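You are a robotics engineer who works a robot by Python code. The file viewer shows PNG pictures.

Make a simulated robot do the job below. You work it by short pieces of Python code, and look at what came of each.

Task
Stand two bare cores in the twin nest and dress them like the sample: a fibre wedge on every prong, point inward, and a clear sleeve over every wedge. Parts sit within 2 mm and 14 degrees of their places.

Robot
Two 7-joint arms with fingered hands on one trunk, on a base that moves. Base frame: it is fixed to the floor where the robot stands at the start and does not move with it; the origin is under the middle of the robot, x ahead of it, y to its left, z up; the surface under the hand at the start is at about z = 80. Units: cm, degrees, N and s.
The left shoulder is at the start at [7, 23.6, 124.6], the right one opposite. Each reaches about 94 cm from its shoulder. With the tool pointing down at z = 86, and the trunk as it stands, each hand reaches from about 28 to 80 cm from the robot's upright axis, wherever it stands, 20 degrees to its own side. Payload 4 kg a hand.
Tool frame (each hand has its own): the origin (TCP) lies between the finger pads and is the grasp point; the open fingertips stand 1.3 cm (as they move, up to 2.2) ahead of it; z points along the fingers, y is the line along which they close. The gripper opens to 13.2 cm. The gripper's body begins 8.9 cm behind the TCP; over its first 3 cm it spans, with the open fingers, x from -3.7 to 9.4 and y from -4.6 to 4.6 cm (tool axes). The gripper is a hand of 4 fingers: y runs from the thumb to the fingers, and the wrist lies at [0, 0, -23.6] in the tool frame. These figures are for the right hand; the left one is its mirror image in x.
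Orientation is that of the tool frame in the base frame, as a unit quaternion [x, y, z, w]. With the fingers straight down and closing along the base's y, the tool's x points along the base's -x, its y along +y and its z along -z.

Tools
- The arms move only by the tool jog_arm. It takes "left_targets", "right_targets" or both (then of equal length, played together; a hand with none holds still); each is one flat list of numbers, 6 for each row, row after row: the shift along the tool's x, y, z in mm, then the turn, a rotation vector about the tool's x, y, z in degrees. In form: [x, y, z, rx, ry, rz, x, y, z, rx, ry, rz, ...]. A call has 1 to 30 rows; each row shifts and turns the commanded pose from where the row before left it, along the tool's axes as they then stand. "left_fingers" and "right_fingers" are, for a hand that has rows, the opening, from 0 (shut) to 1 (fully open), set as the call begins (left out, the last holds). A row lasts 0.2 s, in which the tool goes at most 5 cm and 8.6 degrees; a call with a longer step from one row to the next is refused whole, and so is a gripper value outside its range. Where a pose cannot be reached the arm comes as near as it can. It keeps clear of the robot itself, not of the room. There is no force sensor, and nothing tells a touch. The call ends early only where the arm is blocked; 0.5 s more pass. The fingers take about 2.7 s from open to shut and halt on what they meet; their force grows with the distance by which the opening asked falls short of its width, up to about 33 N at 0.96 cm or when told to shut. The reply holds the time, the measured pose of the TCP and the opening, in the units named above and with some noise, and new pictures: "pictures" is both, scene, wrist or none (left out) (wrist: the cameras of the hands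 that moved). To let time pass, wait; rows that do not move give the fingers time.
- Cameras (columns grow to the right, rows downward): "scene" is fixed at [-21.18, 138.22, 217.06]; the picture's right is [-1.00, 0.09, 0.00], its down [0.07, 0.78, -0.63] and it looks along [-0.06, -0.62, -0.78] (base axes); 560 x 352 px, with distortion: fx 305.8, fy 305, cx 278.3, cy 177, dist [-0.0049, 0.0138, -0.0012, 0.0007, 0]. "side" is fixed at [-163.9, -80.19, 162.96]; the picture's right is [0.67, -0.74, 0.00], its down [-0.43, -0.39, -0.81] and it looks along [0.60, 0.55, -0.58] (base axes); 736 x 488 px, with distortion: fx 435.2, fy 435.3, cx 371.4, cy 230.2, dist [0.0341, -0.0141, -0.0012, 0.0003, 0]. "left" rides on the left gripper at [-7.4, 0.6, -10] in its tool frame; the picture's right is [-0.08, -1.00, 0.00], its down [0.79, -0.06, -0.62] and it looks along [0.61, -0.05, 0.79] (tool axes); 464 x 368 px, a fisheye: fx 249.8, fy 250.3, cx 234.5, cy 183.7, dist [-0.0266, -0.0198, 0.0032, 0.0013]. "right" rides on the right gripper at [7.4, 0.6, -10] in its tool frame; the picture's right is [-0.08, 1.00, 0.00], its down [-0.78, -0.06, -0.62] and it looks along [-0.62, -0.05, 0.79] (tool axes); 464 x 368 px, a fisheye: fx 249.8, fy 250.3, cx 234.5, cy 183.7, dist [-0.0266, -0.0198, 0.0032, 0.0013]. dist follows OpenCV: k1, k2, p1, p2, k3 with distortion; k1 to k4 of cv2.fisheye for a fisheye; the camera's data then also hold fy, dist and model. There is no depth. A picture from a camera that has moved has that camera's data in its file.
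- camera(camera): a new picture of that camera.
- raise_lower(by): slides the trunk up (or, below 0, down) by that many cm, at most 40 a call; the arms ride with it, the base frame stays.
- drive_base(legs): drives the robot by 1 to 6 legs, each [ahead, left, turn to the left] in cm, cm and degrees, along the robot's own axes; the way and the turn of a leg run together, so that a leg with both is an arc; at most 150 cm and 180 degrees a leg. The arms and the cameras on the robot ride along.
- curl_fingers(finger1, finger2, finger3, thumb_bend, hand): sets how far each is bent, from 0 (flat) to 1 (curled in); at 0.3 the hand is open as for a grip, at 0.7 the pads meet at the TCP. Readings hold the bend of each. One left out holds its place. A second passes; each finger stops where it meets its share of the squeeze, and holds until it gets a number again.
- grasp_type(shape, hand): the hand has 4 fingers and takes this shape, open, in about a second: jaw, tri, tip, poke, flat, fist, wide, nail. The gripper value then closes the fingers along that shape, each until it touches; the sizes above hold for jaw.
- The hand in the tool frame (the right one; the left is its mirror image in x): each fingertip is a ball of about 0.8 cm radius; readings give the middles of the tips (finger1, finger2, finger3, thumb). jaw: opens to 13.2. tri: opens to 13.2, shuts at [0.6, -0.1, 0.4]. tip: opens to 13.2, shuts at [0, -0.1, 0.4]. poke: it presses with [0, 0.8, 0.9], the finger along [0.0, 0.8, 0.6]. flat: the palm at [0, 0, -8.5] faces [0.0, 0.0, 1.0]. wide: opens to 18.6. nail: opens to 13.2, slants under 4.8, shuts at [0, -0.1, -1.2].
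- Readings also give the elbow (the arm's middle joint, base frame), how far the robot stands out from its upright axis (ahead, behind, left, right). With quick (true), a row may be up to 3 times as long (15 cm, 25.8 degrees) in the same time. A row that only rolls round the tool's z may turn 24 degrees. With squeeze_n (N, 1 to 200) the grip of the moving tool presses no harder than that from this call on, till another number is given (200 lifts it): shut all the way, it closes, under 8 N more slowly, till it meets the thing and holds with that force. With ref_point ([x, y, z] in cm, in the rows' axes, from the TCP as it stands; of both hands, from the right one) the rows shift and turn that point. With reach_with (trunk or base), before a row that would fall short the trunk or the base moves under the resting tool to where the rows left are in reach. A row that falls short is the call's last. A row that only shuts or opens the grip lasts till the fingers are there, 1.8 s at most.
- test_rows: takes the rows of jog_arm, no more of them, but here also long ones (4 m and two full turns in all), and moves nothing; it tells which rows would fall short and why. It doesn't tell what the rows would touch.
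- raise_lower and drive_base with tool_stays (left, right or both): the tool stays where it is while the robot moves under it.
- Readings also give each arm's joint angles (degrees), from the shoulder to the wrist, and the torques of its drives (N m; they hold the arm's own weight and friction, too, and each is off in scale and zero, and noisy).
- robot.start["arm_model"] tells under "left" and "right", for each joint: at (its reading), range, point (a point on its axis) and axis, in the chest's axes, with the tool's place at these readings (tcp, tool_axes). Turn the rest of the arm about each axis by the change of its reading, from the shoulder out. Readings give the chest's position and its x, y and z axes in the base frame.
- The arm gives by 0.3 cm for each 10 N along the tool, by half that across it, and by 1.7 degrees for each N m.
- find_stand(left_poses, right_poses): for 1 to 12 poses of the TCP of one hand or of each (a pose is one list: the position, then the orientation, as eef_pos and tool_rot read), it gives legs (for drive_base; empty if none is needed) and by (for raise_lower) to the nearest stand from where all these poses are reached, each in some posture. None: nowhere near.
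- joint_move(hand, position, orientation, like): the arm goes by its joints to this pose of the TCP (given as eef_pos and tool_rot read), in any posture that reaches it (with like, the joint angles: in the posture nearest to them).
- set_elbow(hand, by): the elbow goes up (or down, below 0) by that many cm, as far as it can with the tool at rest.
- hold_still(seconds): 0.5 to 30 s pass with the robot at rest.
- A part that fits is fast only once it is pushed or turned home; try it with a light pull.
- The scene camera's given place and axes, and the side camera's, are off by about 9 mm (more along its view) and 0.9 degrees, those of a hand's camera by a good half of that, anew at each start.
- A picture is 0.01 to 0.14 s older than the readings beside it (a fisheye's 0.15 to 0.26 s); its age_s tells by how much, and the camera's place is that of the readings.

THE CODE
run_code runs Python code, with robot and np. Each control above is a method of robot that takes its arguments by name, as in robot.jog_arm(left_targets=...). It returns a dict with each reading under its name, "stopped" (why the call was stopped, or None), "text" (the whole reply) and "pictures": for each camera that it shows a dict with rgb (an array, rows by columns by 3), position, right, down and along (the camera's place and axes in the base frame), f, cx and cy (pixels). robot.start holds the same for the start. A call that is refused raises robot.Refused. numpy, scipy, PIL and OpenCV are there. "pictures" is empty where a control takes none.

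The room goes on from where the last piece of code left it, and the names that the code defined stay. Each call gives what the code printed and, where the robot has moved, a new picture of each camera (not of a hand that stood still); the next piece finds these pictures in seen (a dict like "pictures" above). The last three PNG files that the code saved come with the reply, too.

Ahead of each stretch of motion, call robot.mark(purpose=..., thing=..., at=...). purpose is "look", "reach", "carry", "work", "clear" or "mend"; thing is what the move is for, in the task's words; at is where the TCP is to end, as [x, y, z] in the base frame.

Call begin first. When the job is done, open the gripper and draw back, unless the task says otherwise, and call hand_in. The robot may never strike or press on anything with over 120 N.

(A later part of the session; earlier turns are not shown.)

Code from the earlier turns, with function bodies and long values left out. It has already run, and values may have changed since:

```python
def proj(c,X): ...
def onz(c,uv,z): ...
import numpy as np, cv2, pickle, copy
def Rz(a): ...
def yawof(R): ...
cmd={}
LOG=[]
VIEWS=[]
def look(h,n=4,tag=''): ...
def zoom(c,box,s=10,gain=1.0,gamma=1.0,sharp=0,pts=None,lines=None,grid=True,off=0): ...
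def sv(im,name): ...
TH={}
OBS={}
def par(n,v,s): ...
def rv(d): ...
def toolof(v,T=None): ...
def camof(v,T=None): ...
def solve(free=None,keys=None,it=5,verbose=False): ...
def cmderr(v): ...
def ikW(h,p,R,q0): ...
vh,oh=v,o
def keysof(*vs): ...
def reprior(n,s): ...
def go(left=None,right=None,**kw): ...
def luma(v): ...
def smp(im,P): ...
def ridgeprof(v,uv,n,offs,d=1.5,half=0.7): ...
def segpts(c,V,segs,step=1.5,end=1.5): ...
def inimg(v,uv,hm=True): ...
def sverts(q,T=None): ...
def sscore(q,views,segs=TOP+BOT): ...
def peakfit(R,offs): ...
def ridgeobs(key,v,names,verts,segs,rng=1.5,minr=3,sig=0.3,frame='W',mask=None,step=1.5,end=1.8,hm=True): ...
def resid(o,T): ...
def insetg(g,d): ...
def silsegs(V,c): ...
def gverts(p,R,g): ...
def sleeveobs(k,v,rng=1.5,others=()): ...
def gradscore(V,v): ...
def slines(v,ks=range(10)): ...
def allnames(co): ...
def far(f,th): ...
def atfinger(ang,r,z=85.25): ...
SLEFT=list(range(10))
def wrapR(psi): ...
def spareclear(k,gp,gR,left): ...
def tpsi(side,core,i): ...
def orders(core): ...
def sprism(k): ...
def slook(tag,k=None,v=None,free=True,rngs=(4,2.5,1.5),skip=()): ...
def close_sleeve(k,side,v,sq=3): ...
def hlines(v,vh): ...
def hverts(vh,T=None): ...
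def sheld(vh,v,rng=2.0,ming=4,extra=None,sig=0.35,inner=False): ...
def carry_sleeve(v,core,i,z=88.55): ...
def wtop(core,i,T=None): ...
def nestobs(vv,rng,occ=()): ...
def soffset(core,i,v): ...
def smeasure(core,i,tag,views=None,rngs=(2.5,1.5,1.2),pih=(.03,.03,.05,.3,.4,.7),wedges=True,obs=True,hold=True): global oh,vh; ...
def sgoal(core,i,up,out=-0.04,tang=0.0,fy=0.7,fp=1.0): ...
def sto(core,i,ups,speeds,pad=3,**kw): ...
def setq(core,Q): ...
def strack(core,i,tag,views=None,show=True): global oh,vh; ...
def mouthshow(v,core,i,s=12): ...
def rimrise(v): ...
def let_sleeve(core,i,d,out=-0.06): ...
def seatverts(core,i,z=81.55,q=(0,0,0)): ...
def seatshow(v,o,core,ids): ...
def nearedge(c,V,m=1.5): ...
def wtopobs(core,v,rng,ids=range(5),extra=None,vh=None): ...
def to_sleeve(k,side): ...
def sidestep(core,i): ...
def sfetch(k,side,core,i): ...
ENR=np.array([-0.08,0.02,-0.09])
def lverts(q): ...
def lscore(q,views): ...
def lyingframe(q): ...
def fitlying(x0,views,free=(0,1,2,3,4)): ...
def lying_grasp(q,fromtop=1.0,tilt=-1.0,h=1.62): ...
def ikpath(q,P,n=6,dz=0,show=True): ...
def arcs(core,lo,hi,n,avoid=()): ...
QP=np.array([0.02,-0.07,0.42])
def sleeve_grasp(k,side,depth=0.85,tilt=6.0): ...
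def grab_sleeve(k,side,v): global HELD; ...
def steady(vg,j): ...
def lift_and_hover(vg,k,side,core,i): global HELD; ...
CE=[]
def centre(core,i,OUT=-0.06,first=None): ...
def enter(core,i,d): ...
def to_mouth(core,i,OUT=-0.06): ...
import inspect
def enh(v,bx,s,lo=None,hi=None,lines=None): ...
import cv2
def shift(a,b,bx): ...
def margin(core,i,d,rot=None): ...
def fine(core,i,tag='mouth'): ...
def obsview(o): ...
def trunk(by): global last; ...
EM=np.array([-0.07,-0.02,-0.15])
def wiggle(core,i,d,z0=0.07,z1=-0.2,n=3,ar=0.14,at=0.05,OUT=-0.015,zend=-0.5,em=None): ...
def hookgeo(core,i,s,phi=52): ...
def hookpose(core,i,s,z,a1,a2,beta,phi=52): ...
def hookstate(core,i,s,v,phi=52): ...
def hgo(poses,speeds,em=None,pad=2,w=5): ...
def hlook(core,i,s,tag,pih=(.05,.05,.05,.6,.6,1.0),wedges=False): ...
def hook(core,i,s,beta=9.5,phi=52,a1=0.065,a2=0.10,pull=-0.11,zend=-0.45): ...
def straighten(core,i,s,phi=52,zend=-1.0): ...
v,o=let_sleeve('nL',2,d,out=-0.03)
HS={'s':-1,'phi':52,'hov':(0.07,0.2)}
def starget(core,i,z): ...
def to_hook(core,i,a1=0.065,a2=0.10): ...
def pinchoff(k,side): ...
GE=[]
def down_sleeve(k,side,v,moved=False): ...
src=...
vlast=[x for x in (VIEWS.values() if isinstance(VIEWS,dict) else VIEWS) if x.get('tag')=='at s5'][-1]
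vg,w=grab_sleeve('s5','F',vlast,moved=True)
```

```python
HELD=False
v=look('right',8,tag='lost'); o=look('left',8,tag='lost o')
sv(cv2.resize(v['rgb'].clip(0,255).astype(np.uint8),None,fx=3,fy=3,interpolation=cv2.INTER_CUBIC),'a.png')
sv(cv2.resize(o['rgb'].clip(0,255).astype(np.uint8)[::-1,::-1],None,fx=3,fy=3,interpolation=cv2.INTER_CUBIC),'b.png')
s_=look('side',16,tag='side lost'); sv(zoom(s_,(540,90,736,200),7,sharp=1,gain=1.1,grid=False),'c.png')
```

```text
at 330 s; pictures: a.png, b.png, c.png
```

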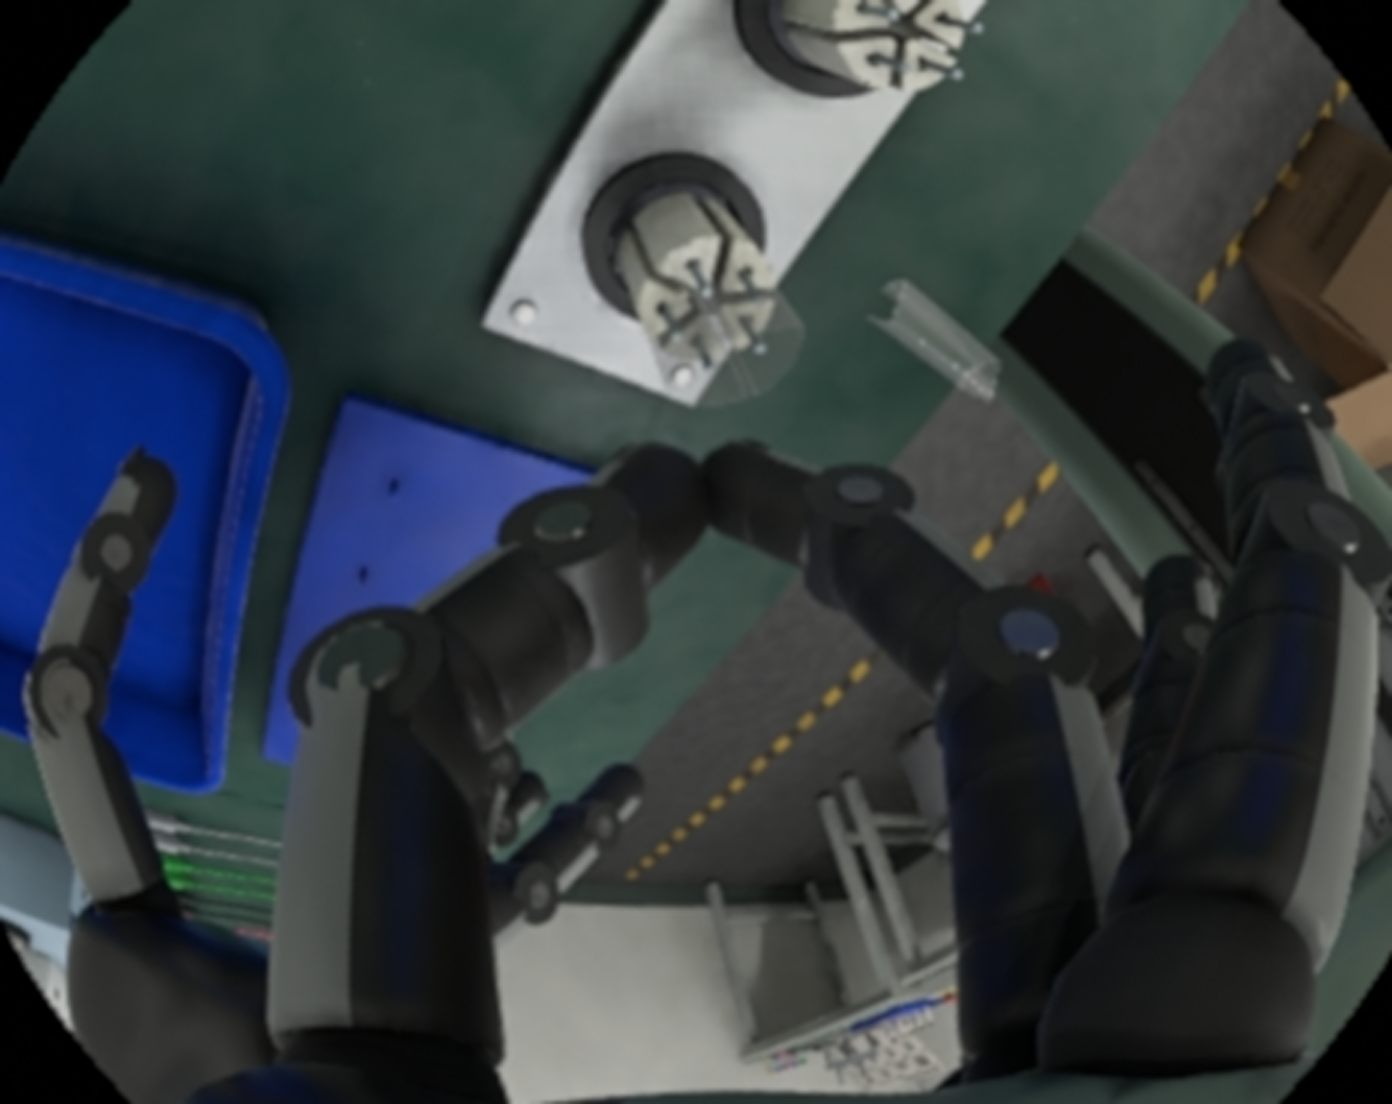

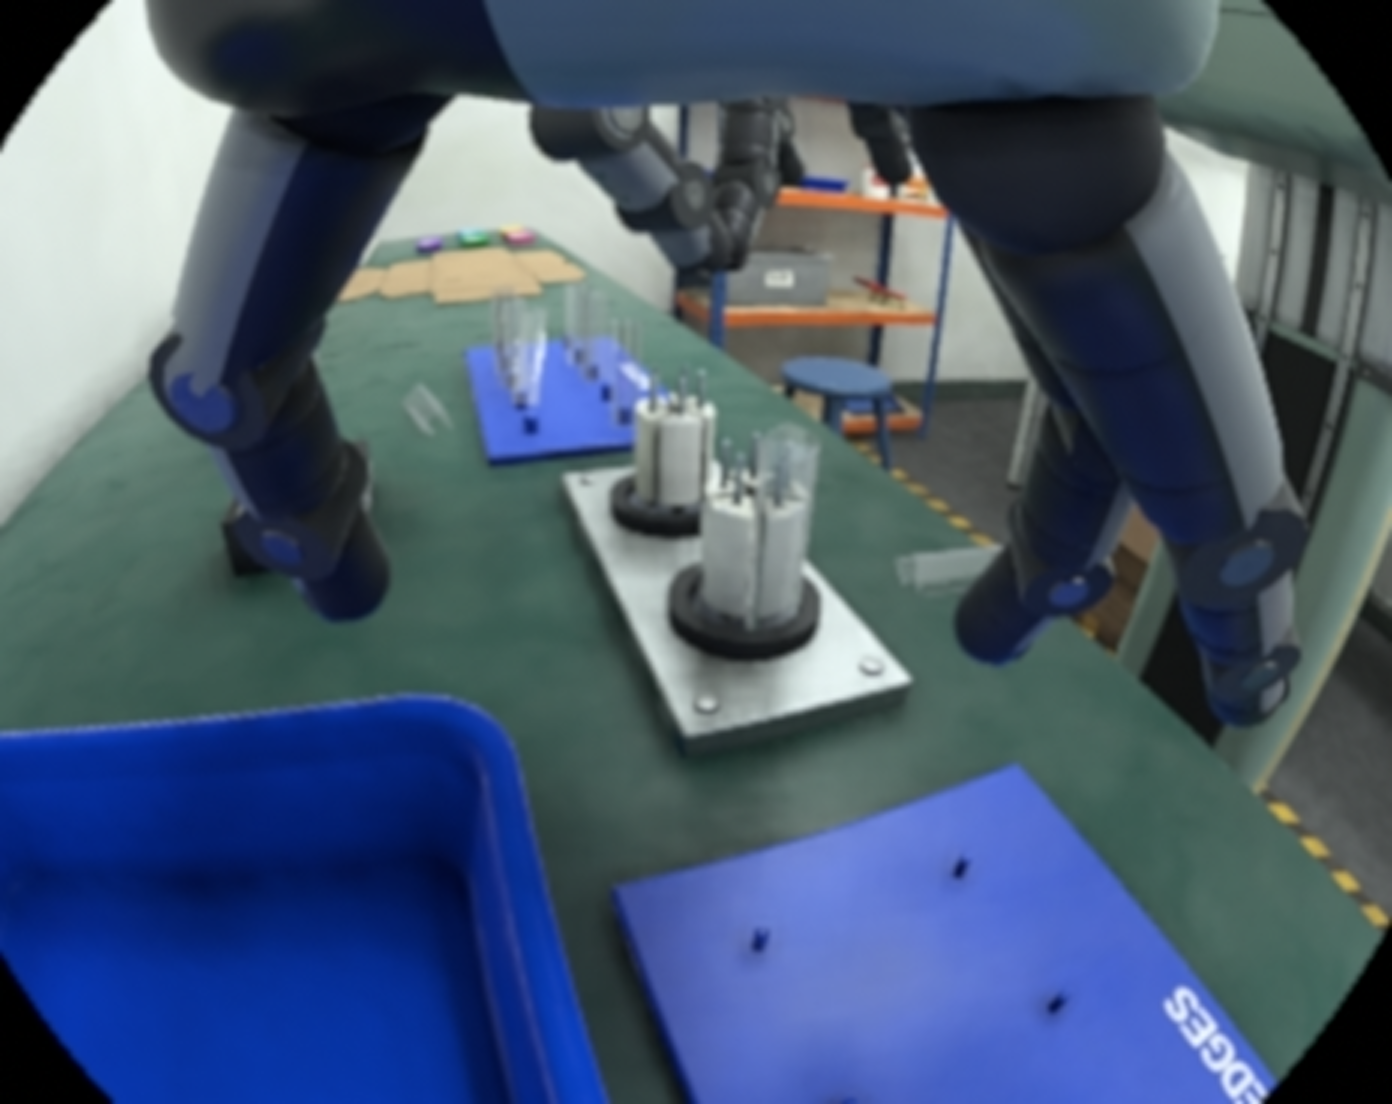

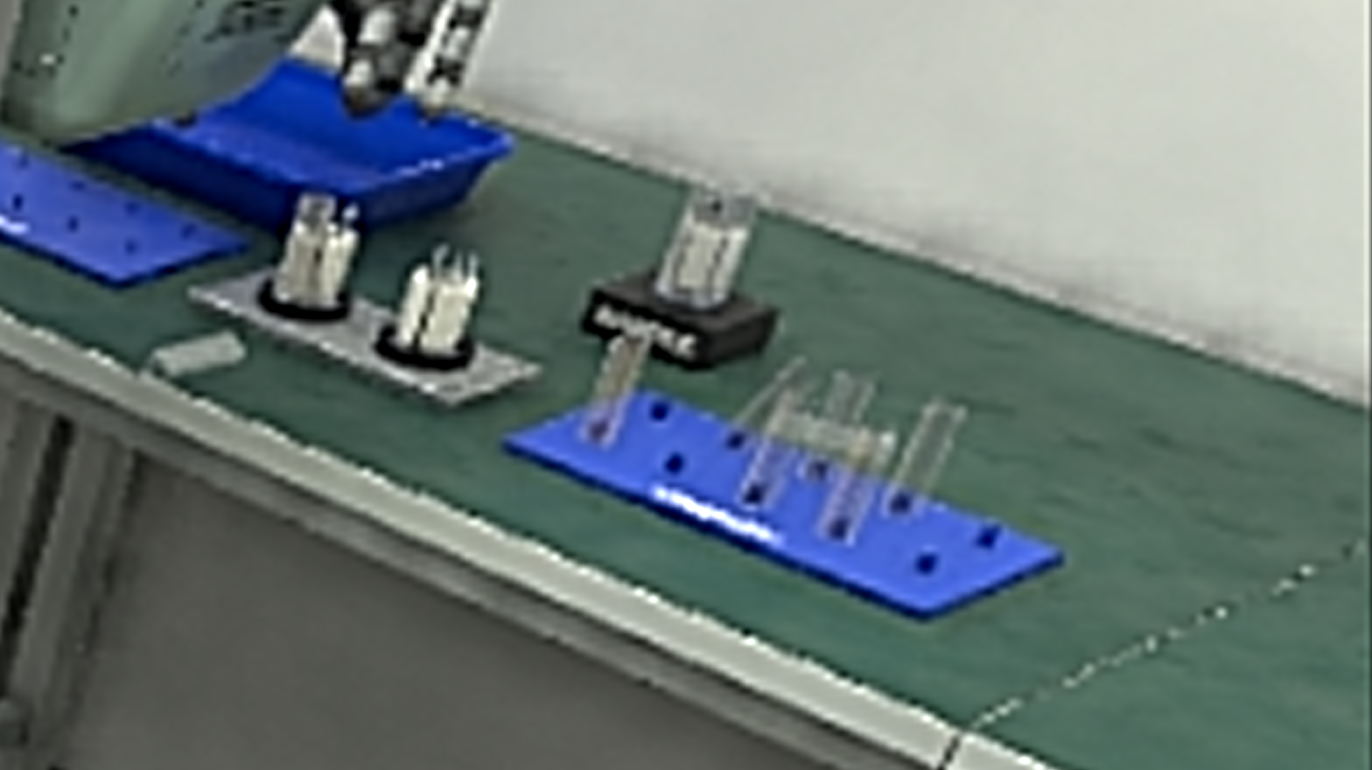

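```python
for L_ in LOG:
    if L_['clock']>243: print(L_['clock'],L_['right_grip_width'],L_['right_bend'],L_['right_fingertips'][1],L_['right_fingertips'][3],np.round(L_['right_eef_pos'],1))
print('QP',QP)
VL=list(VIEWS.values()) if isinstance(VIEWS,dict) else VIEWS
G=[x for x in VL if x.get('hand')=='right' and x['tag'] in('grip s9','hover s L1','grip s4','grip s1','hover s nL2','grip s5','steady','deep')]
print([(x['tag'],x['read']['clock']) for x in G])
pick=[]
for tg in('grip s9','hover s L1','grip s4','grip s1','hover s nL2','grip s5'): pick.append([x for x in G if x['tag']==tg][0])
sv(np.vstack([np.hstack([enh(x,(195,135,280,205),6,10,170) for x in pick[:3]]),np.hstack([enh(x,(195,135,280,205),6,10,170) for x in pick[3:]])]),'a.png')
```

```text
243.4 3.22 [0.0, 0.61, 0.0, 0.6] [-0.02, 2.3, 0.54] [0.02, -2.46, 0.32] [ 36.5 -67.2  89.8]
244.9 3.22 [0.0, 0.61, 0.0, 0.6] [-0.02, 2.3, 0.54] [0.02, -2.46, 0.32] [ 36.5 -67.5  87. ]
246.4 1.67 [0.12, 0.66, 0.12, 0.64] [0.04, 1.39, 0.51] [0.02, -1.79, 0.31] [ 36.5 -67.4  87.1]
247.8 1.66 [0.13, 0.66, 0.13, 0.64] [0.04, 1.39, 0.51] [0.02, -1.79, 0.31] [ 36.5 -67.2  90.1]
252.0 1.66 [0.13, 0.66, 0.13, 0.64] [0.04, 1.39, 0.51] [0.02, -1.79, 0.31] [ 44.7 -24.5  94.6]
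254.1 1.66 [0.13, 0.66, 0.13, 0.64] [0.04, 1.39, 0.51] [0.02, -1.79, 0.31] [ 44.5 -24.6  92.9]
255.6 1.67 [0.13, 0.66, 0.13, 0.64] [0.04, 1.39, 0.51] [0.02, -1.79, 0.31] [ 44.5 -24.5  92.1]
257.1 1.66 [0.13, 0.66, 0.13, 0.64] [0.04, 1.39, 0.51] [0.02, -1.79, 0.31] [ 44.7 -24.6  92.4]
258.2 1.66 [0.13, 0.66, 0.13, 0.64] [0.04, 1.39, 0.51] [0.02, -1.79, 0.31] [ 44.7 -24.6  92.5]
259.5 1.66 [0.13, 0.66, 0.13, 0.64] [0.04, 1.39, 0.51] [0.02, -1.79, 0.31] [ 44.6 -24.7  92.1]
261.2 1.66 [0.13, 0.66, 0.13, 0.64] [0.04, 1.39, 0.51] [0.02, -1.79, 0.31] [ 44.5 -24.6  89.9]
262.0 1.66 [0.13, 0.66, 0.13, 0.64] [0.04, 1.39, 0.51] [0.02, -1.79, 0.31] [ 44.8 -24.7  89.9]
263.3 2.4 [0.05, 0.63, 0.05, 0.62] [0.04, 1.97, 0.44] [-0.04, -2.08, 0.24] [ 44.8 -24.7  90. ]
264.4 2.44 [0.05, 0.63, 0.05, 0.62] [0.04, 2.01, 0.57] [-0.04, -2.08, 0.24] [ 44.8 -24.5  92.1]
268.1 2.98 [0.05, 0.61, 0.05, 0.61] [-0.04, 2.25, 0.69] [0.06, -2.48, 0.31] [ 30.5 -65.2  90. ]
269.6 2.98 [0.05, 0.61, 0.05, 0.61] [-0.04, 2.25, 0.69] [0.06, -2.48, 0.31] [ 30.5 -65.6  86.8]
270.7 1.56 [0.07, 0.66, 0.07, 0.65] [-0.01, 1.33, 0.5] [0.04, -1.77, 0.33] [ 30.5 -65.6  86.9]
275.4 0.89 [0.0, 0.67, 0.0, 0.68] [-0.05, 1.31, 0.43] [-0.02, -1.53, 0.49] [ 45.7 -25.6  94.9]
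280.4 2.75 [0.0, 0.61, 0.0, 0.62] [0.04, 2.29, 0.46] [-0.02, -2.37, 0.41] [ 35.4 -51.   89.8]
282.2 2.75 [0.0, 0.61, 0.0, 0.62] [0.04, 2.29, 0.46] [-0.02, -2.37, 0.41] [ 35.2 -50.9  86.9]
284.0 1.35 [0.13, 0.65, 0.13, 0.66] [0.01, 1.71, 0.44] [0.04, -1.63, 0.35] [ 35.2 -50.9  86.9]
288.7 1.36 [0.13, 0.65, 0.13, 0.66] [0.01, 1.71, 0.44] [0.04, -1.63, 0.35] [ 43.1 -25.1  95.3]
291.7 1.36 [0.13, 0.65, 0.13, 0.66] [0.01, 1.71, 0.44] [0.04, -1.63, 0.35] [ 43.8 -25.2  92.4]
293.0 1.36 [0.13, 0.65, 0.13, 0.66] [0.01, 1.71, 0.44] [0.04, -1.63, 0.35] [ 43.7 -25.1  92.4]
294.4 1.36 [0.13, 0.65, 0.13, 0.66] [0.01, 1.71, 0.44] [0.04, -1.63, 0.35] [ 43.6 -25.1  92.6]
295.5 1.36 [0.13, 0.65, 0.13, 0.66] [0.01, 1.71, 0.44] [0.04, -1.63, 0.35] [ 43.7 -25.3  92.5]
296.4 1.36 [0.13, 0.65, 0.13, 0.66] [0.01, 1.71, 0.44] [0.04, -1.63, 0.35] [ 43.6 -25.3  92.6]
297.7 1.42 [0.13, 0.65, 0.13, 0.66] [0.01, 1.71, 0.44] [-0.02, -1.71, 0.21] [ 43.8 -25.2  92. ]
298.6 1.41 [0.13, 0.65, 0.13, 0.66] [0.01, 1.71, 0.44] [-0.02, -1.71, 0.21] [ 43.7 -25.   92.2]
299.5 1.41 [0.13, 0.65, 0.13, 0.66] [0.01, 1.71, 0.44] [-0.02, -1.71, 0.21] [ 43.7 -25.2  92.2]
300.8 1.43 [0.13, 0.66, 0.13, 0.66] [0.02, 1.5, 0.47] [-0.02, -1.71, 0.21] [ 43.7 -25.1  92. ]
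302.1 1.42 [0.13, 0.66, 0.13, 0.66] [0.02, 1.5, 0.47] [-0.03, -1.61, 0.47] [ 43.6 -25.3  92.2]
305.0 1.42 [0.13, 0.66, 0.13, 0.66] [0.02, 1.5, 0.47] [-0.03, -1.61, 0.47] [ 43.7 -25.2  92.2]
305.7 1.42 [0.13, 0.66, 0.13, 0.66] [0.02, 1.5, 0.47] [-0.03, -1.61, 0.47] [ 43.7 -25.3  92.1]
306.3 1.42 [0.13, 0.66, 0.13, 0.66] [0.02, 1.5, 0.47] [-0.03, -1.61, 0.47] [ 43.7 -25.3  92.4]
308.5 1.43 [0.13, 0.66, 0.13, 0.66] [0.02, 1.5, 0.47] [-0.03, -1.61, 0.47] [ 43.7 -25.3  91.8]
309.8 1.42 [0.13, 0.66, 0.13, 0.66] [0.02, 1.5, 0.47] [-0.03, -1.61, 0.47] [ 42.8 -25.7  92.6]
310.9 1.43 [0.13, 0.66, 0.13, 0.66] [0.02, 1.5, 0.47] [-0.03, -1.61, 0.47] [ 42.9 -25.6  92. ]
312.2 1.42 [0.13, 0.66, 0.13, 0.66] [-0.11, 1.58, 0.5] [-0.03, -1.61, 0.47] [ 43.6 -25.2  91.1]
313.4 1.42 [0.13, 0.66, 0.13, 0.66] [-0.11, 1.58, 0.5] [-0.03, -1.61, 0.47] [ 43.6 -25.2  90.2]
315.2 2.31 [0.05, 0.62, 0.05, 0.63] [0.05, 1.99, 0.61] [-0.02, -2.3, 0.44] [ 43.6 -25.2  90.2]
316.7 2.31 [0.05, 0.62, 0.01, 0.63] [0.05, 1.99, 0.61] [-0.02, -2.3, 0.44] [ 43.4 -25.3  92.4]
319.5 2.87 [0.01, 0.61, 0.01, 0.61] [0.02, 2.28, 0.52] [-0.02, -2.47, 0.4] [ 42.3 -48.   89.6]
321.1 2.87 [0.01, 0.61, 0.01, 0.61] [0.02, 2.28, 0.52] [-0.02, -2.47, 0.4] [ 42.3 -48.   86.9]
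322.0 2.87 [0.01, 0.61, 0.01, 0.61] [0.02, 2.28, 0.52] [-0.02, -2.47, 0.4] [ 42.4 -48.1  87.1]
322.9 2.87 [0.01, 0.61, 0.01, 0.61] [0.02, 2.28, 0.52] [-0.02, -2.47, 0.4] [ 42.3 -48.1  87.1]
323.6 2.87 [0.01, 0.61, 0.01, 0.61] [0.02, 2.28, 0.52] [-0.02, -2.47, 0.4] [ 42.3 -48.   87.2]
325.2 1.14 [0.12, 0.65, 0.12, 0.66] [0.0, 1.53, 0.64] [-0.04, -1.7, 0.4] [ 42.3 -48.   87.1]
329.7 0.0 [0.14, 0.71, 0.14, 0.7] [-0.01, 0.54, 0.48] [-0.07, -0.86, 0.29] [ 46.9 -25.8  95.1]
QP [ 0.02 -0.07  0.42]
[('grip s9', 246.4), ('hover s L1', 252.0), ('deep', 261.2), ('grip s4', 270.7), ('grip s1', 284.0), ('steady', 284.0), ('hover s nL2', 288.7), ('deep', 313.4), ('grip s5', 325.2), ('steady', 325.2)]
at 330 s; pictures: a.png
```

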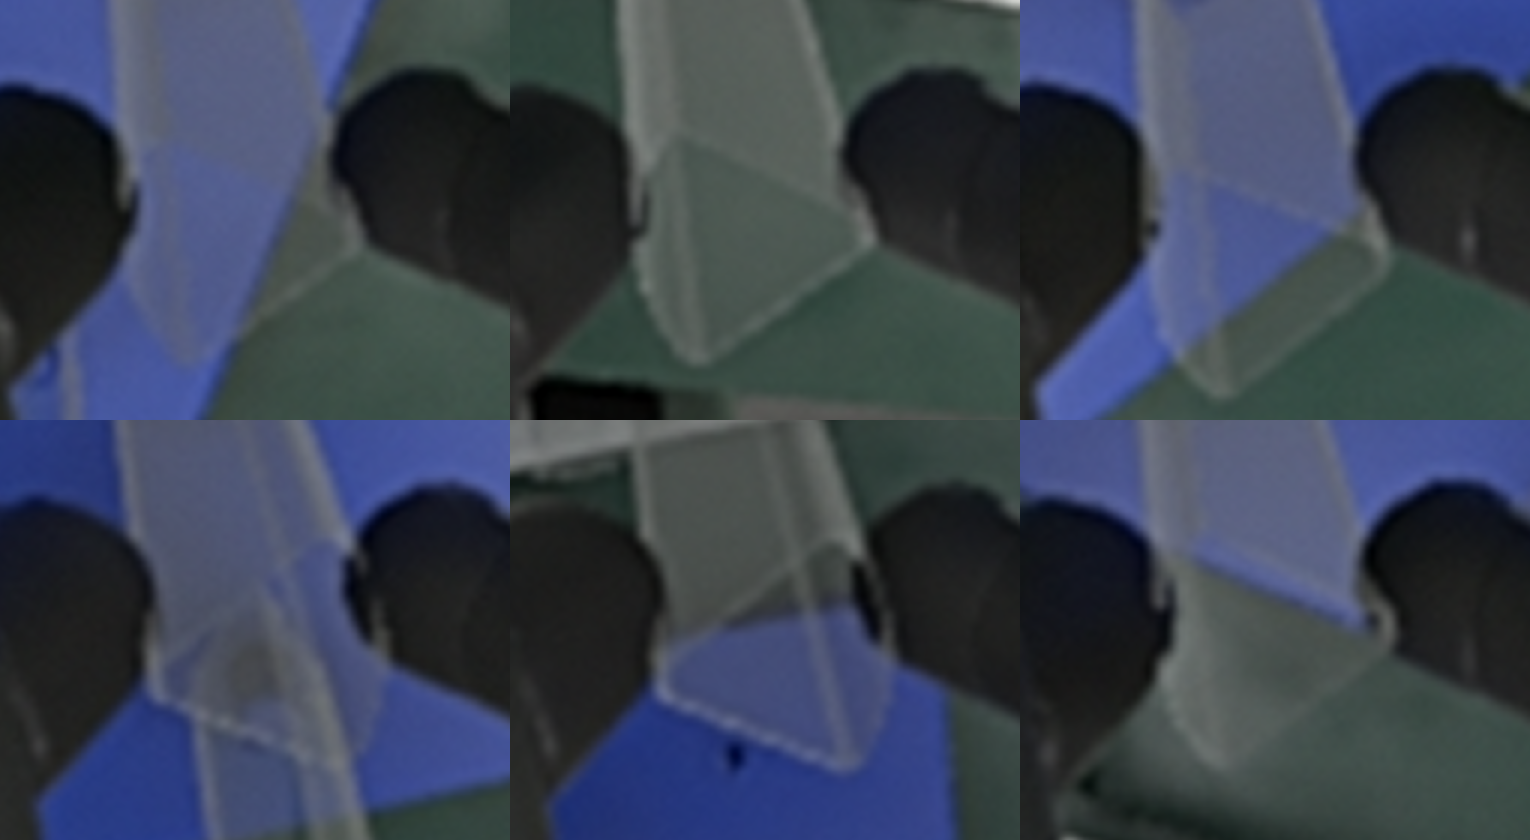

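```python
keepih=TH['ih'].copy(); res_={}
inits={'grip s9':[0,-0.6,-6.2,-6,0,90],'hover s L1':[0,-0.6,-6.2,-6,0,90],'grip s4':[0.1,-0.6,-6.2,-6,0,90],'grip s1':[0,-0.44,-6.13,-6,0,-90],'hover s nL2':[0,-0.44,-6.13,-6,0,-90],'grip s5':[-0.098,-0.593,-6.318,-5.71,0.118,89.609]}
st5=[x for x in G if x['tag']=='steady'][-1]; inits['steady']=inits['grip s5']
ims=[]
for x in pick+[st5]:
    par('ih',np.array(inits[x['tag']],float),[.15,.15,.06,2,2,5]); par('sq',[1.0],0.001)
    for rng in(5,3,1.5,1.2): sheld(x,x,rng,2.5); solve(['ih'],[k for k in keysof(x) if k[1].startswith('ih')],it=4)
    for kk in keysof(x): OBS.pop(kk)
    pt,Rt=toolof(x); V=(hverts(x)-pt)@Rt
    f=lambda a,b:a+(b-a)*(0.42-a[2])/(b[2]-a[2]); ap=f(V[:2].mean(0),V[7:9].mean(0)); rd=f(V[4],V[11])
    print('%-12s'%x['tag'],TH['ih'].round(2),'apex',ap.round(2),'ridge',rd.round(2),'rim z',V[7:].mean(0)[2].round(2))
    c=camof(x); Vw=hverts(x); sec=np.array([f(V[j],V[j+7]) for j in list(range(7))+[0]])@Rt.T+pt
    L=[proj(c,np.vstack([Vw[7:],Vw[7:8]])),proj(c,sec)]
    if x['tag']!='grip s9': ims.append(enh(x,(195,135,280,205),6,10,170,lines=L))
sv(np.vstack([np.hstack(ims[:3]),np.hstack(ims[3:])]),'a.png'); TH['ih'][:]=keepih
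print({k:TH[k].round(1).tolist() for k in TH if k[0]=='s' and k[1:].isdigit()})
```

```text
grip s9      [-0.01 -0.65 -6.21 -5.34  0.08 89.8 ] apex [0.   0.85 0.42] ridge [ 0.01 -0.98  0.42] rim z -0.5
hover s L1   [-0.   -0.69 -6.25 -5.7   0.24 88.76] apex [-0.04  0.85  0.42] ridge [-0.   -0.98  0.42] rim z -0.45
grip s4      [ 0.14 -0.58 -5.96 -4.96 -0.35 93.97] apex [-0.04  0.85  0.42] ridge [-0.17 -0.97  0.42] rim z -0.74
grip s1      [ -0.02  -0.55  -6.08  -6.92  -0.58 -88.72] apex [ 0.05 -0.82  0.42] ridge [0.09 1.02 0.42] rim z -0.55
hover s nL2  [ -0.04  -0.45  -6.12  -5.99   0.   -89.43] apex [ 0.03 -0.81  0.42] ridge [0.05 1.02 0.42] rim z -0.53
grip s5      [-0.11 -0.59 -6.28 -5.7  -0.06 89.65] apex [0.11 0.95 0.42] ridge [ 0.12 -0.88  0.42] rim z -0.42
steady       [-0.11 -0.6  -6.3  -5.89 -0.03 89.86] apex [0.11 0.96 0.42] ridge [ 0.11 -0.87  0.42] rim z -0.4
{'s0': [-1.2, -17.3, 145.7], 's1': [-1.1, -22.3, 353.5], 's2': [-1.2, -27.3, 65.5], 's3': [-1.2, -32.3, 260.3], 's4': [-1.3, -37.4, 231.7], 's5': [4.8, -17.3, 212.2], 's6': [4.8, -22.3, 50.8], 's7': [4.8, -27.3, 89.0], 's8': [4.8, -32.3, 152.0], 's9': [4.8, -37.4, 293.0]}
at 330 s; pictures: a.png
```

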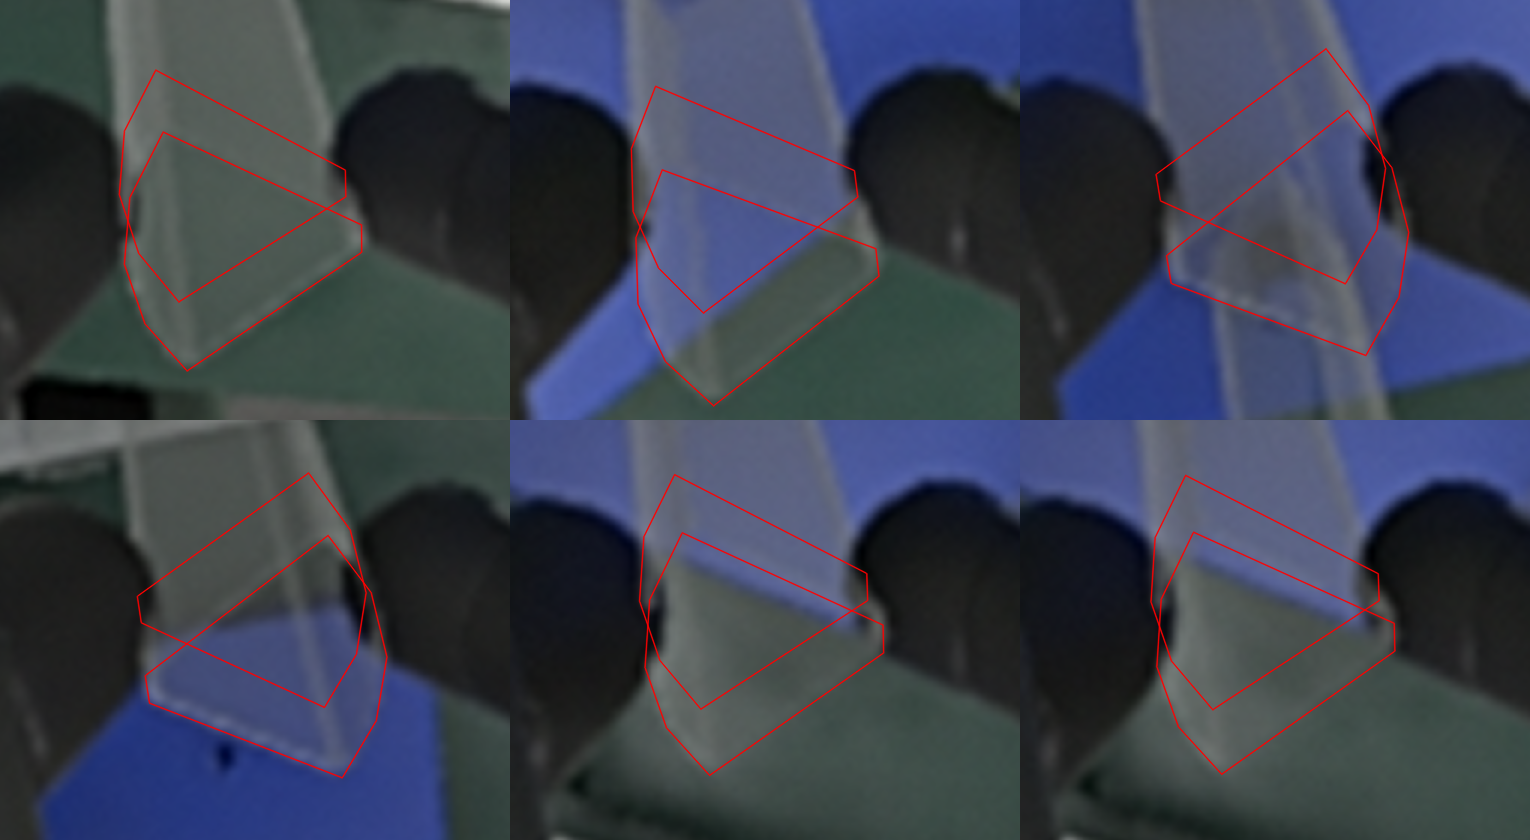

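```python
oP=[x for x in VL if x.get('tag')=='obs up s'][-1]; o=look('left',16,tag='lost o'); obsview(o); nestobs(o,1.5); solve(['v%d'%o['id']],keysof(o))
for k in keysof(o): OBS.pop(k)
c=camof(o); L=[]
for j in SLEFT:
    V=sprism(j); L+=[proj(c,V[[a,a+7]]) for a in(0,2,6)]+[proj(c,np.vstack([V[7:],V[7:8]]))]
bx=(235,205,345,285)
sv(np.vstack([np.hstack([enh(x,bx,7,40,240)[::-1,::-1] for x in(oP,o)]),np.hstack([enh(o,bx,7,40,240,lines=L)[::-1,::-1]]*2)]),'a.png')
s2=look('scene',16,tag='scene lost'); sv(zoom(s2,(130,70,220,150),10,sharp=1,gain=1.1,grid=False),'b.png')
```

```text
at 330 s; pictures: a.png, b.png
```

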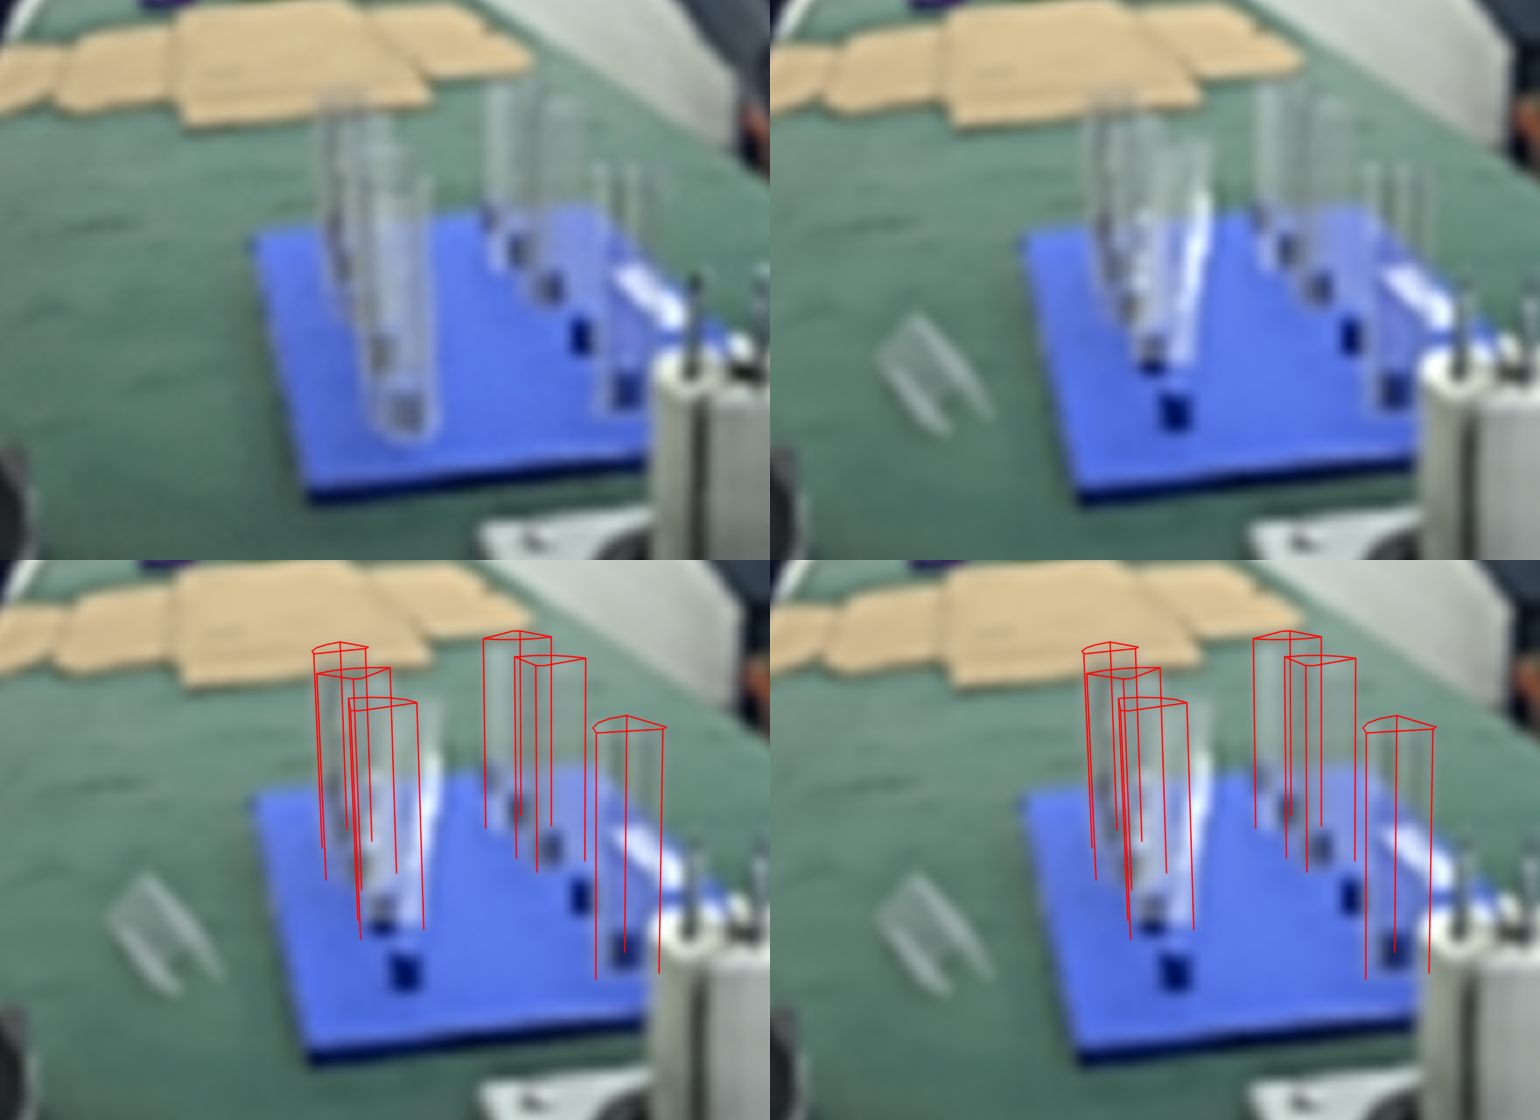

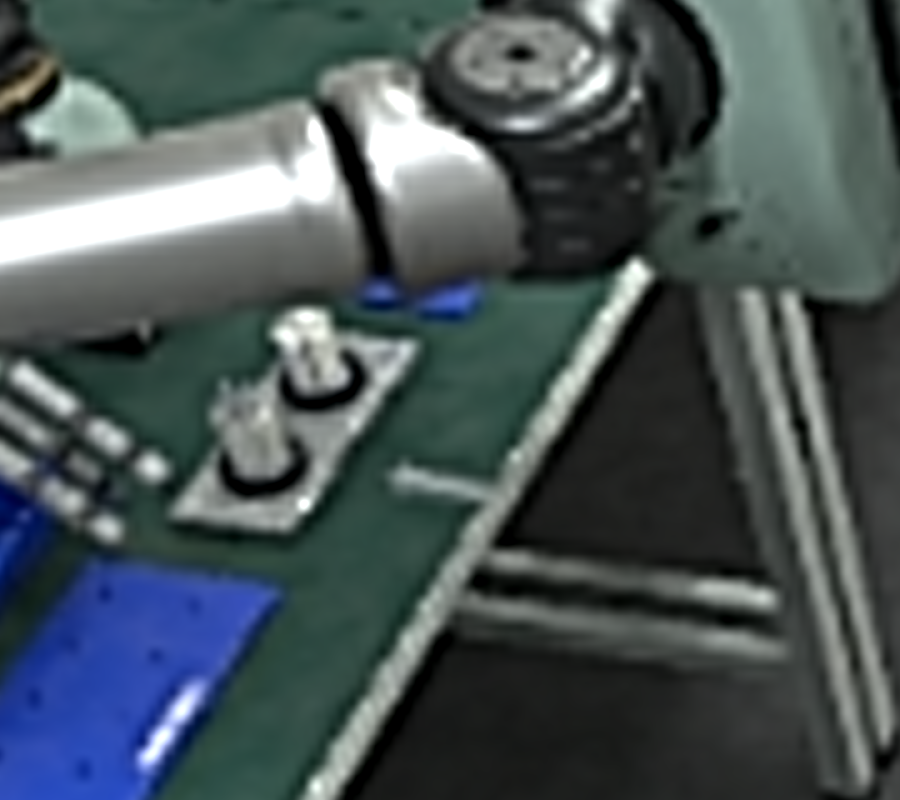

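```python
print(robot.start['arm_model']['right']['joints'][6] if 'joints' in robot.start['arm_model']['right'] else robot.start['arm_model']['right'])
TH['s6up']=TH['s6'].copy()
src=inspect.getsource(grab_sleeve) if False else src
src=src.replace("squeeze_n=3","squeeze_n=2"); exec(src)
for k in('s2','s7','s6','s3','s0','s8'):
    gp,gR,psi=sleeve_grasp(k,'T'); print(k,round(psi),spareclear(k,gp,gR,SLEFT),ikW('right',gp,gR,[108,30,-125,105,-65,10,73-psi]))
```

```text
{'at': [20.48, 118.02, -16.75, 120.68, -80.94, 25.24, 23.66], 'range': [[-66.0, 170.0], [-23.0, 147.0], [-147.0, 147.0], [2.0, 144.0], [-84.0, 84.0], [-115.0, 115.0], [-172.0, 172.0]], 'point': [[6.67, -16.0, 0.07], [6.67, -23.32, 0.09], [4.94, -32.51, 4.69], [4.01, -54.38, 15.73], [31.26, -47.63, 13.17], [32.63, -50.72, 6.09], [32.66, -50.73, 0.59]], 'axis': [[0.0, -1.0, 0.0018], [-0.9358, -0.0006, -0.3524], [-0.1656, -0.8819, 0.4413], [-0.0282, 0.4515, 0.8918], [0.3606, -0.8275, 0.4304], [0.9163, 0.4006, 0.0026], [0.0042, -0.003, -1.0]], 'slides': [False, False, False, False, False, False, False], 'tcp': [32.73, -50.79, -17.55], 'tool_axes': [[-1.0, 0.0007, -0.0042], [0.0007, 1.0, -0.003], [0.0042, -0.003, -1.0]]}
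s2 155 (np.float64(1.93), 's3') (array([ 106.759,   43.222, -125.686,  114.346,  -69.091,    1.739,  -88.364]), np.float64(1.1574729050052153e-05))
s7 179 (np.float64(2.16), 's8') (array([ 105.189,   38.856, -124.645,  103.386,  -68.296,    3.162, -117.472]), np.float64(1.1959583750907779e-05))
s6 141 (np.float64(-0.42), 's2') (array([ 105.114,   30.945, -125.066,   99.672,  -66.899,    9.947,  -75.29 ]), np.float64(1.1112520559363152e-05))
s3 -10 (np.float64(0.69), 's6') (array([  98.03 ,   64.209, -112.899,  114.132,  -68.991,    0.105,   57.94 ]), np.float64(1.4399444382914923e-05))
s0 236 (np.float64(-0.2), 's6') (array([ 105.069,   31.561, -122.274,  119.412,  -65.409,   -5.564, -151.773]), np.float64(1.094858315692984e-05))
s8 242 (np.float64(9.01), 's7') (array([ 119.336,   37.314, -147.   ,  111.565,  -50.57 ,    0.251, -172.   ]), np.float64(2.431953456148271))
at 330 s; pictures: none, as the robot has not moved
```

```python
SL0=list(SLEFT); print(SLEFT)
v=to_sleeve('s2','T')
sv(cv2.resize(v['rgb'].clip(0,255).astype(np.uint8),None,fx=3,fy=3,interpolation=cv2.INTER_CUBIC),'a.png')
```

```text
[0, 2, 3, 6, 7, 8]
s2 psi 155 spare (np.float64(1.93), 's3')
right t 333.6 at [ -1.26 -27.46  89.87] yaw 155.0 err [-0.17 -0.19  0.01] [-0.14  0.02 -0.44] grip 3.03 q [114.0, 42.2, -129.2, 117.3, -68.3, 6.1, -85.7]
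pre s2 n 421 rms 0.39 view [0.04  0.032 0.011 0.11  0.147 0.081] sd [0.   0.   0.01 0.02 0.04 0.02] cmderr [-0.242 -0.07  -0.026] [-0.046  0.355 -0.26 ] [ -1.19  -27.284  66.345]
at 334 s; pictures: scene, right, side, a.png
```

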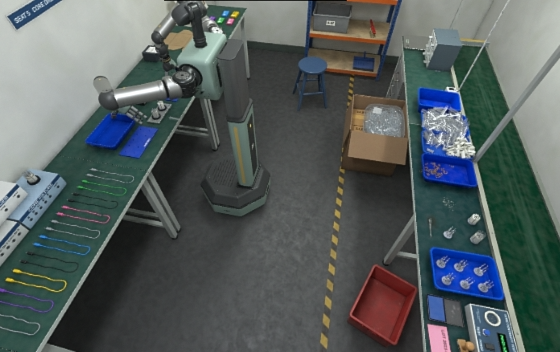

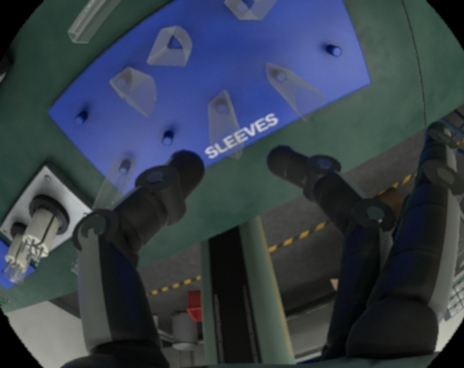

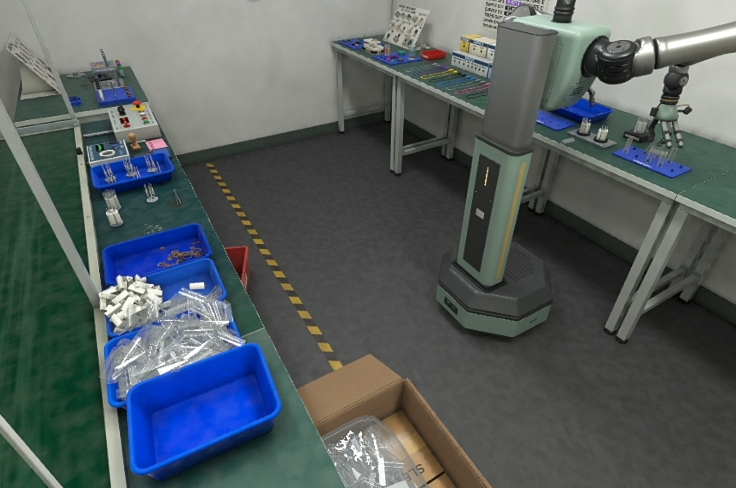

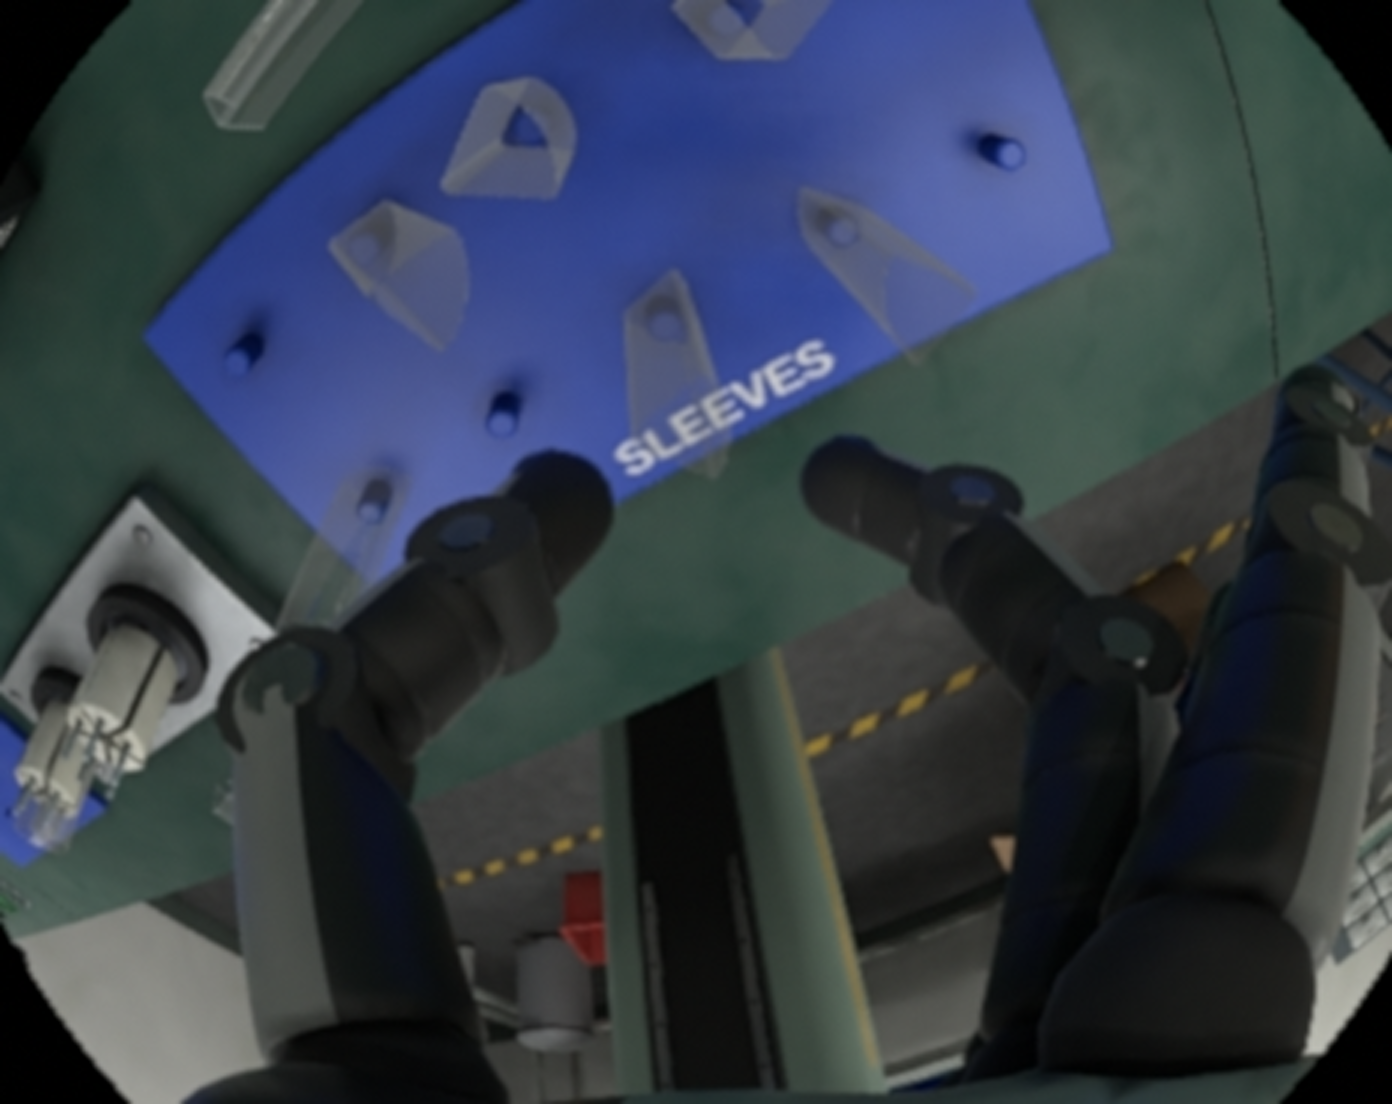

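```python
c=camof(v); vS6=v
for nm,uv,z in(('apex',(375,293),87.3),('c1',(455,228),87.0),('c2',(442,348),87.2),('foot a',(330,245),81.2),('foot b',(385,200),80.9),('s5 a',(205,97),80.8),('s5 b',(220,127),81.5),('s5 c',(262,127),80.0)):
    print(nm,onz(c,(np.array(uv)+0.5)/3-0.5,z).round(2))
sv(np.hstack([enh(v,(100,55,170,125),10,40,170),enh(v,(55,0,125,70),10,20,150)]),'a.png')
```

```text
(c, uv, z)
apex [[  4.12 -24.29  87.3 ]]
c1 [[  4.16 -26.02  87.  ]]
c2 [[  2.56 -24.59  87.2 ]]
foot a [[  5.44 -21.41  81.2 ]]
foot b [[  5.43 -23.19  80.9 ]]
s5 a [[ 11.38 -20.91  80.8 ]]
s5 b [[ 10.12 -21.09  81.5 ]]
s5 c [[  9.55 -21.36  80.  ]]
at 334 s; pictures: a.png
```

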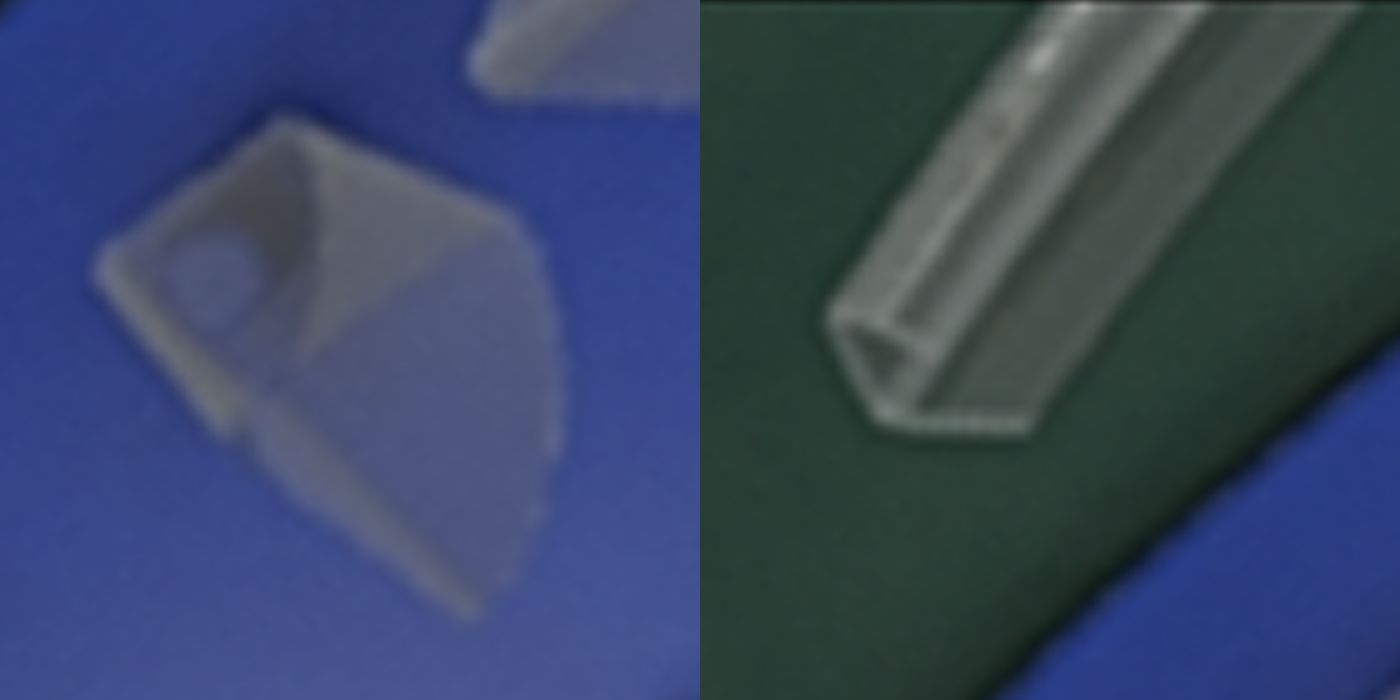

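```python
SLEFT.remove(6)
vg,w=grab_sleeve('s2','T',v)
def gripxy(x):
    pt,Rt=toolof(x); V=(hverts(x)-pt)@Rt; f=lambda a,b:a+(b-a)*(0.42-a[2])/(b[2]-a[2])
    ap=f(V[:2].mean(0),V[7:9].mean(0)); rd=f(V[4],V[11]); print('   in the pinch: point',ap[:2].round(3),'ridge',rd[:2].round(3),'rim z %.2f'%V[7:].mean(0)[2]); return ap,rd
gripxy(vg)
```

```text
right t 335.3 at [ -1.05 -27.35  86.99] yaw 156.5 err [-0.03 -0.09 -0.04] [ 0.08 -0.06  0.01] grip 3.03 q [110.2, 41.5, -130.1, 115.7, -65.8, 2.6, -87.6]
at s2 n 490 rms 0.35 view [-0.036 -0.034  0.163  0.092  0.157 -0.013] sd [0.   0.   0.01 0.02 0.03 0.02] cmderr [-0.152 -0.028 -0.138] [0.048 0.2   0.031] [ -1.18  -27.283  66.473]
   pinch off by: across -0.025 along -0.003 up 0.063 yaw -0.1
right t 336.9 at [ -1.06 -27.35  87.  ] yaw 156.5 err [-0.04 -0.1  -0.03] [ 0.08 -0.06  0.01] grip 1.68 q [110.2, 41.5, -130.1, 115.7, -65.8, 2.5, -87.6]
tips [[2.27, 9.38, -0.5], [0.02, 1.47, 0.42], [-2.23, 9.8, -0.92], [0.04, -1.88, 0.3]]
grip s2 n 346 rms 0.38 view [-0.04  -0.04   0.182  0.11   0.107  0.025] sd [0.   0.   0.01 0.02 0.04 0.02] cmderr [-0.162 -0.037 -0.111] [0.065 0.137 0.07 ] 
expected in hand [  0.003  -0.649  -6.216  -5.885  -0.033 -90.096]
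ih [ -0.022  -0.528  -6.116  -5.438  -0.362 -90.381] [0.01 0.01 0.03 0.09 0.15 0.33] (np.int64(57), np.int64(29), np.int64(43)) rms 0.28 width 1.68
   in the pinch: point [ 0.064 -0.939] ridge [0.052 0.889] rim z -0.54
at 337 s; pictures: scene, right, side, g.png
```

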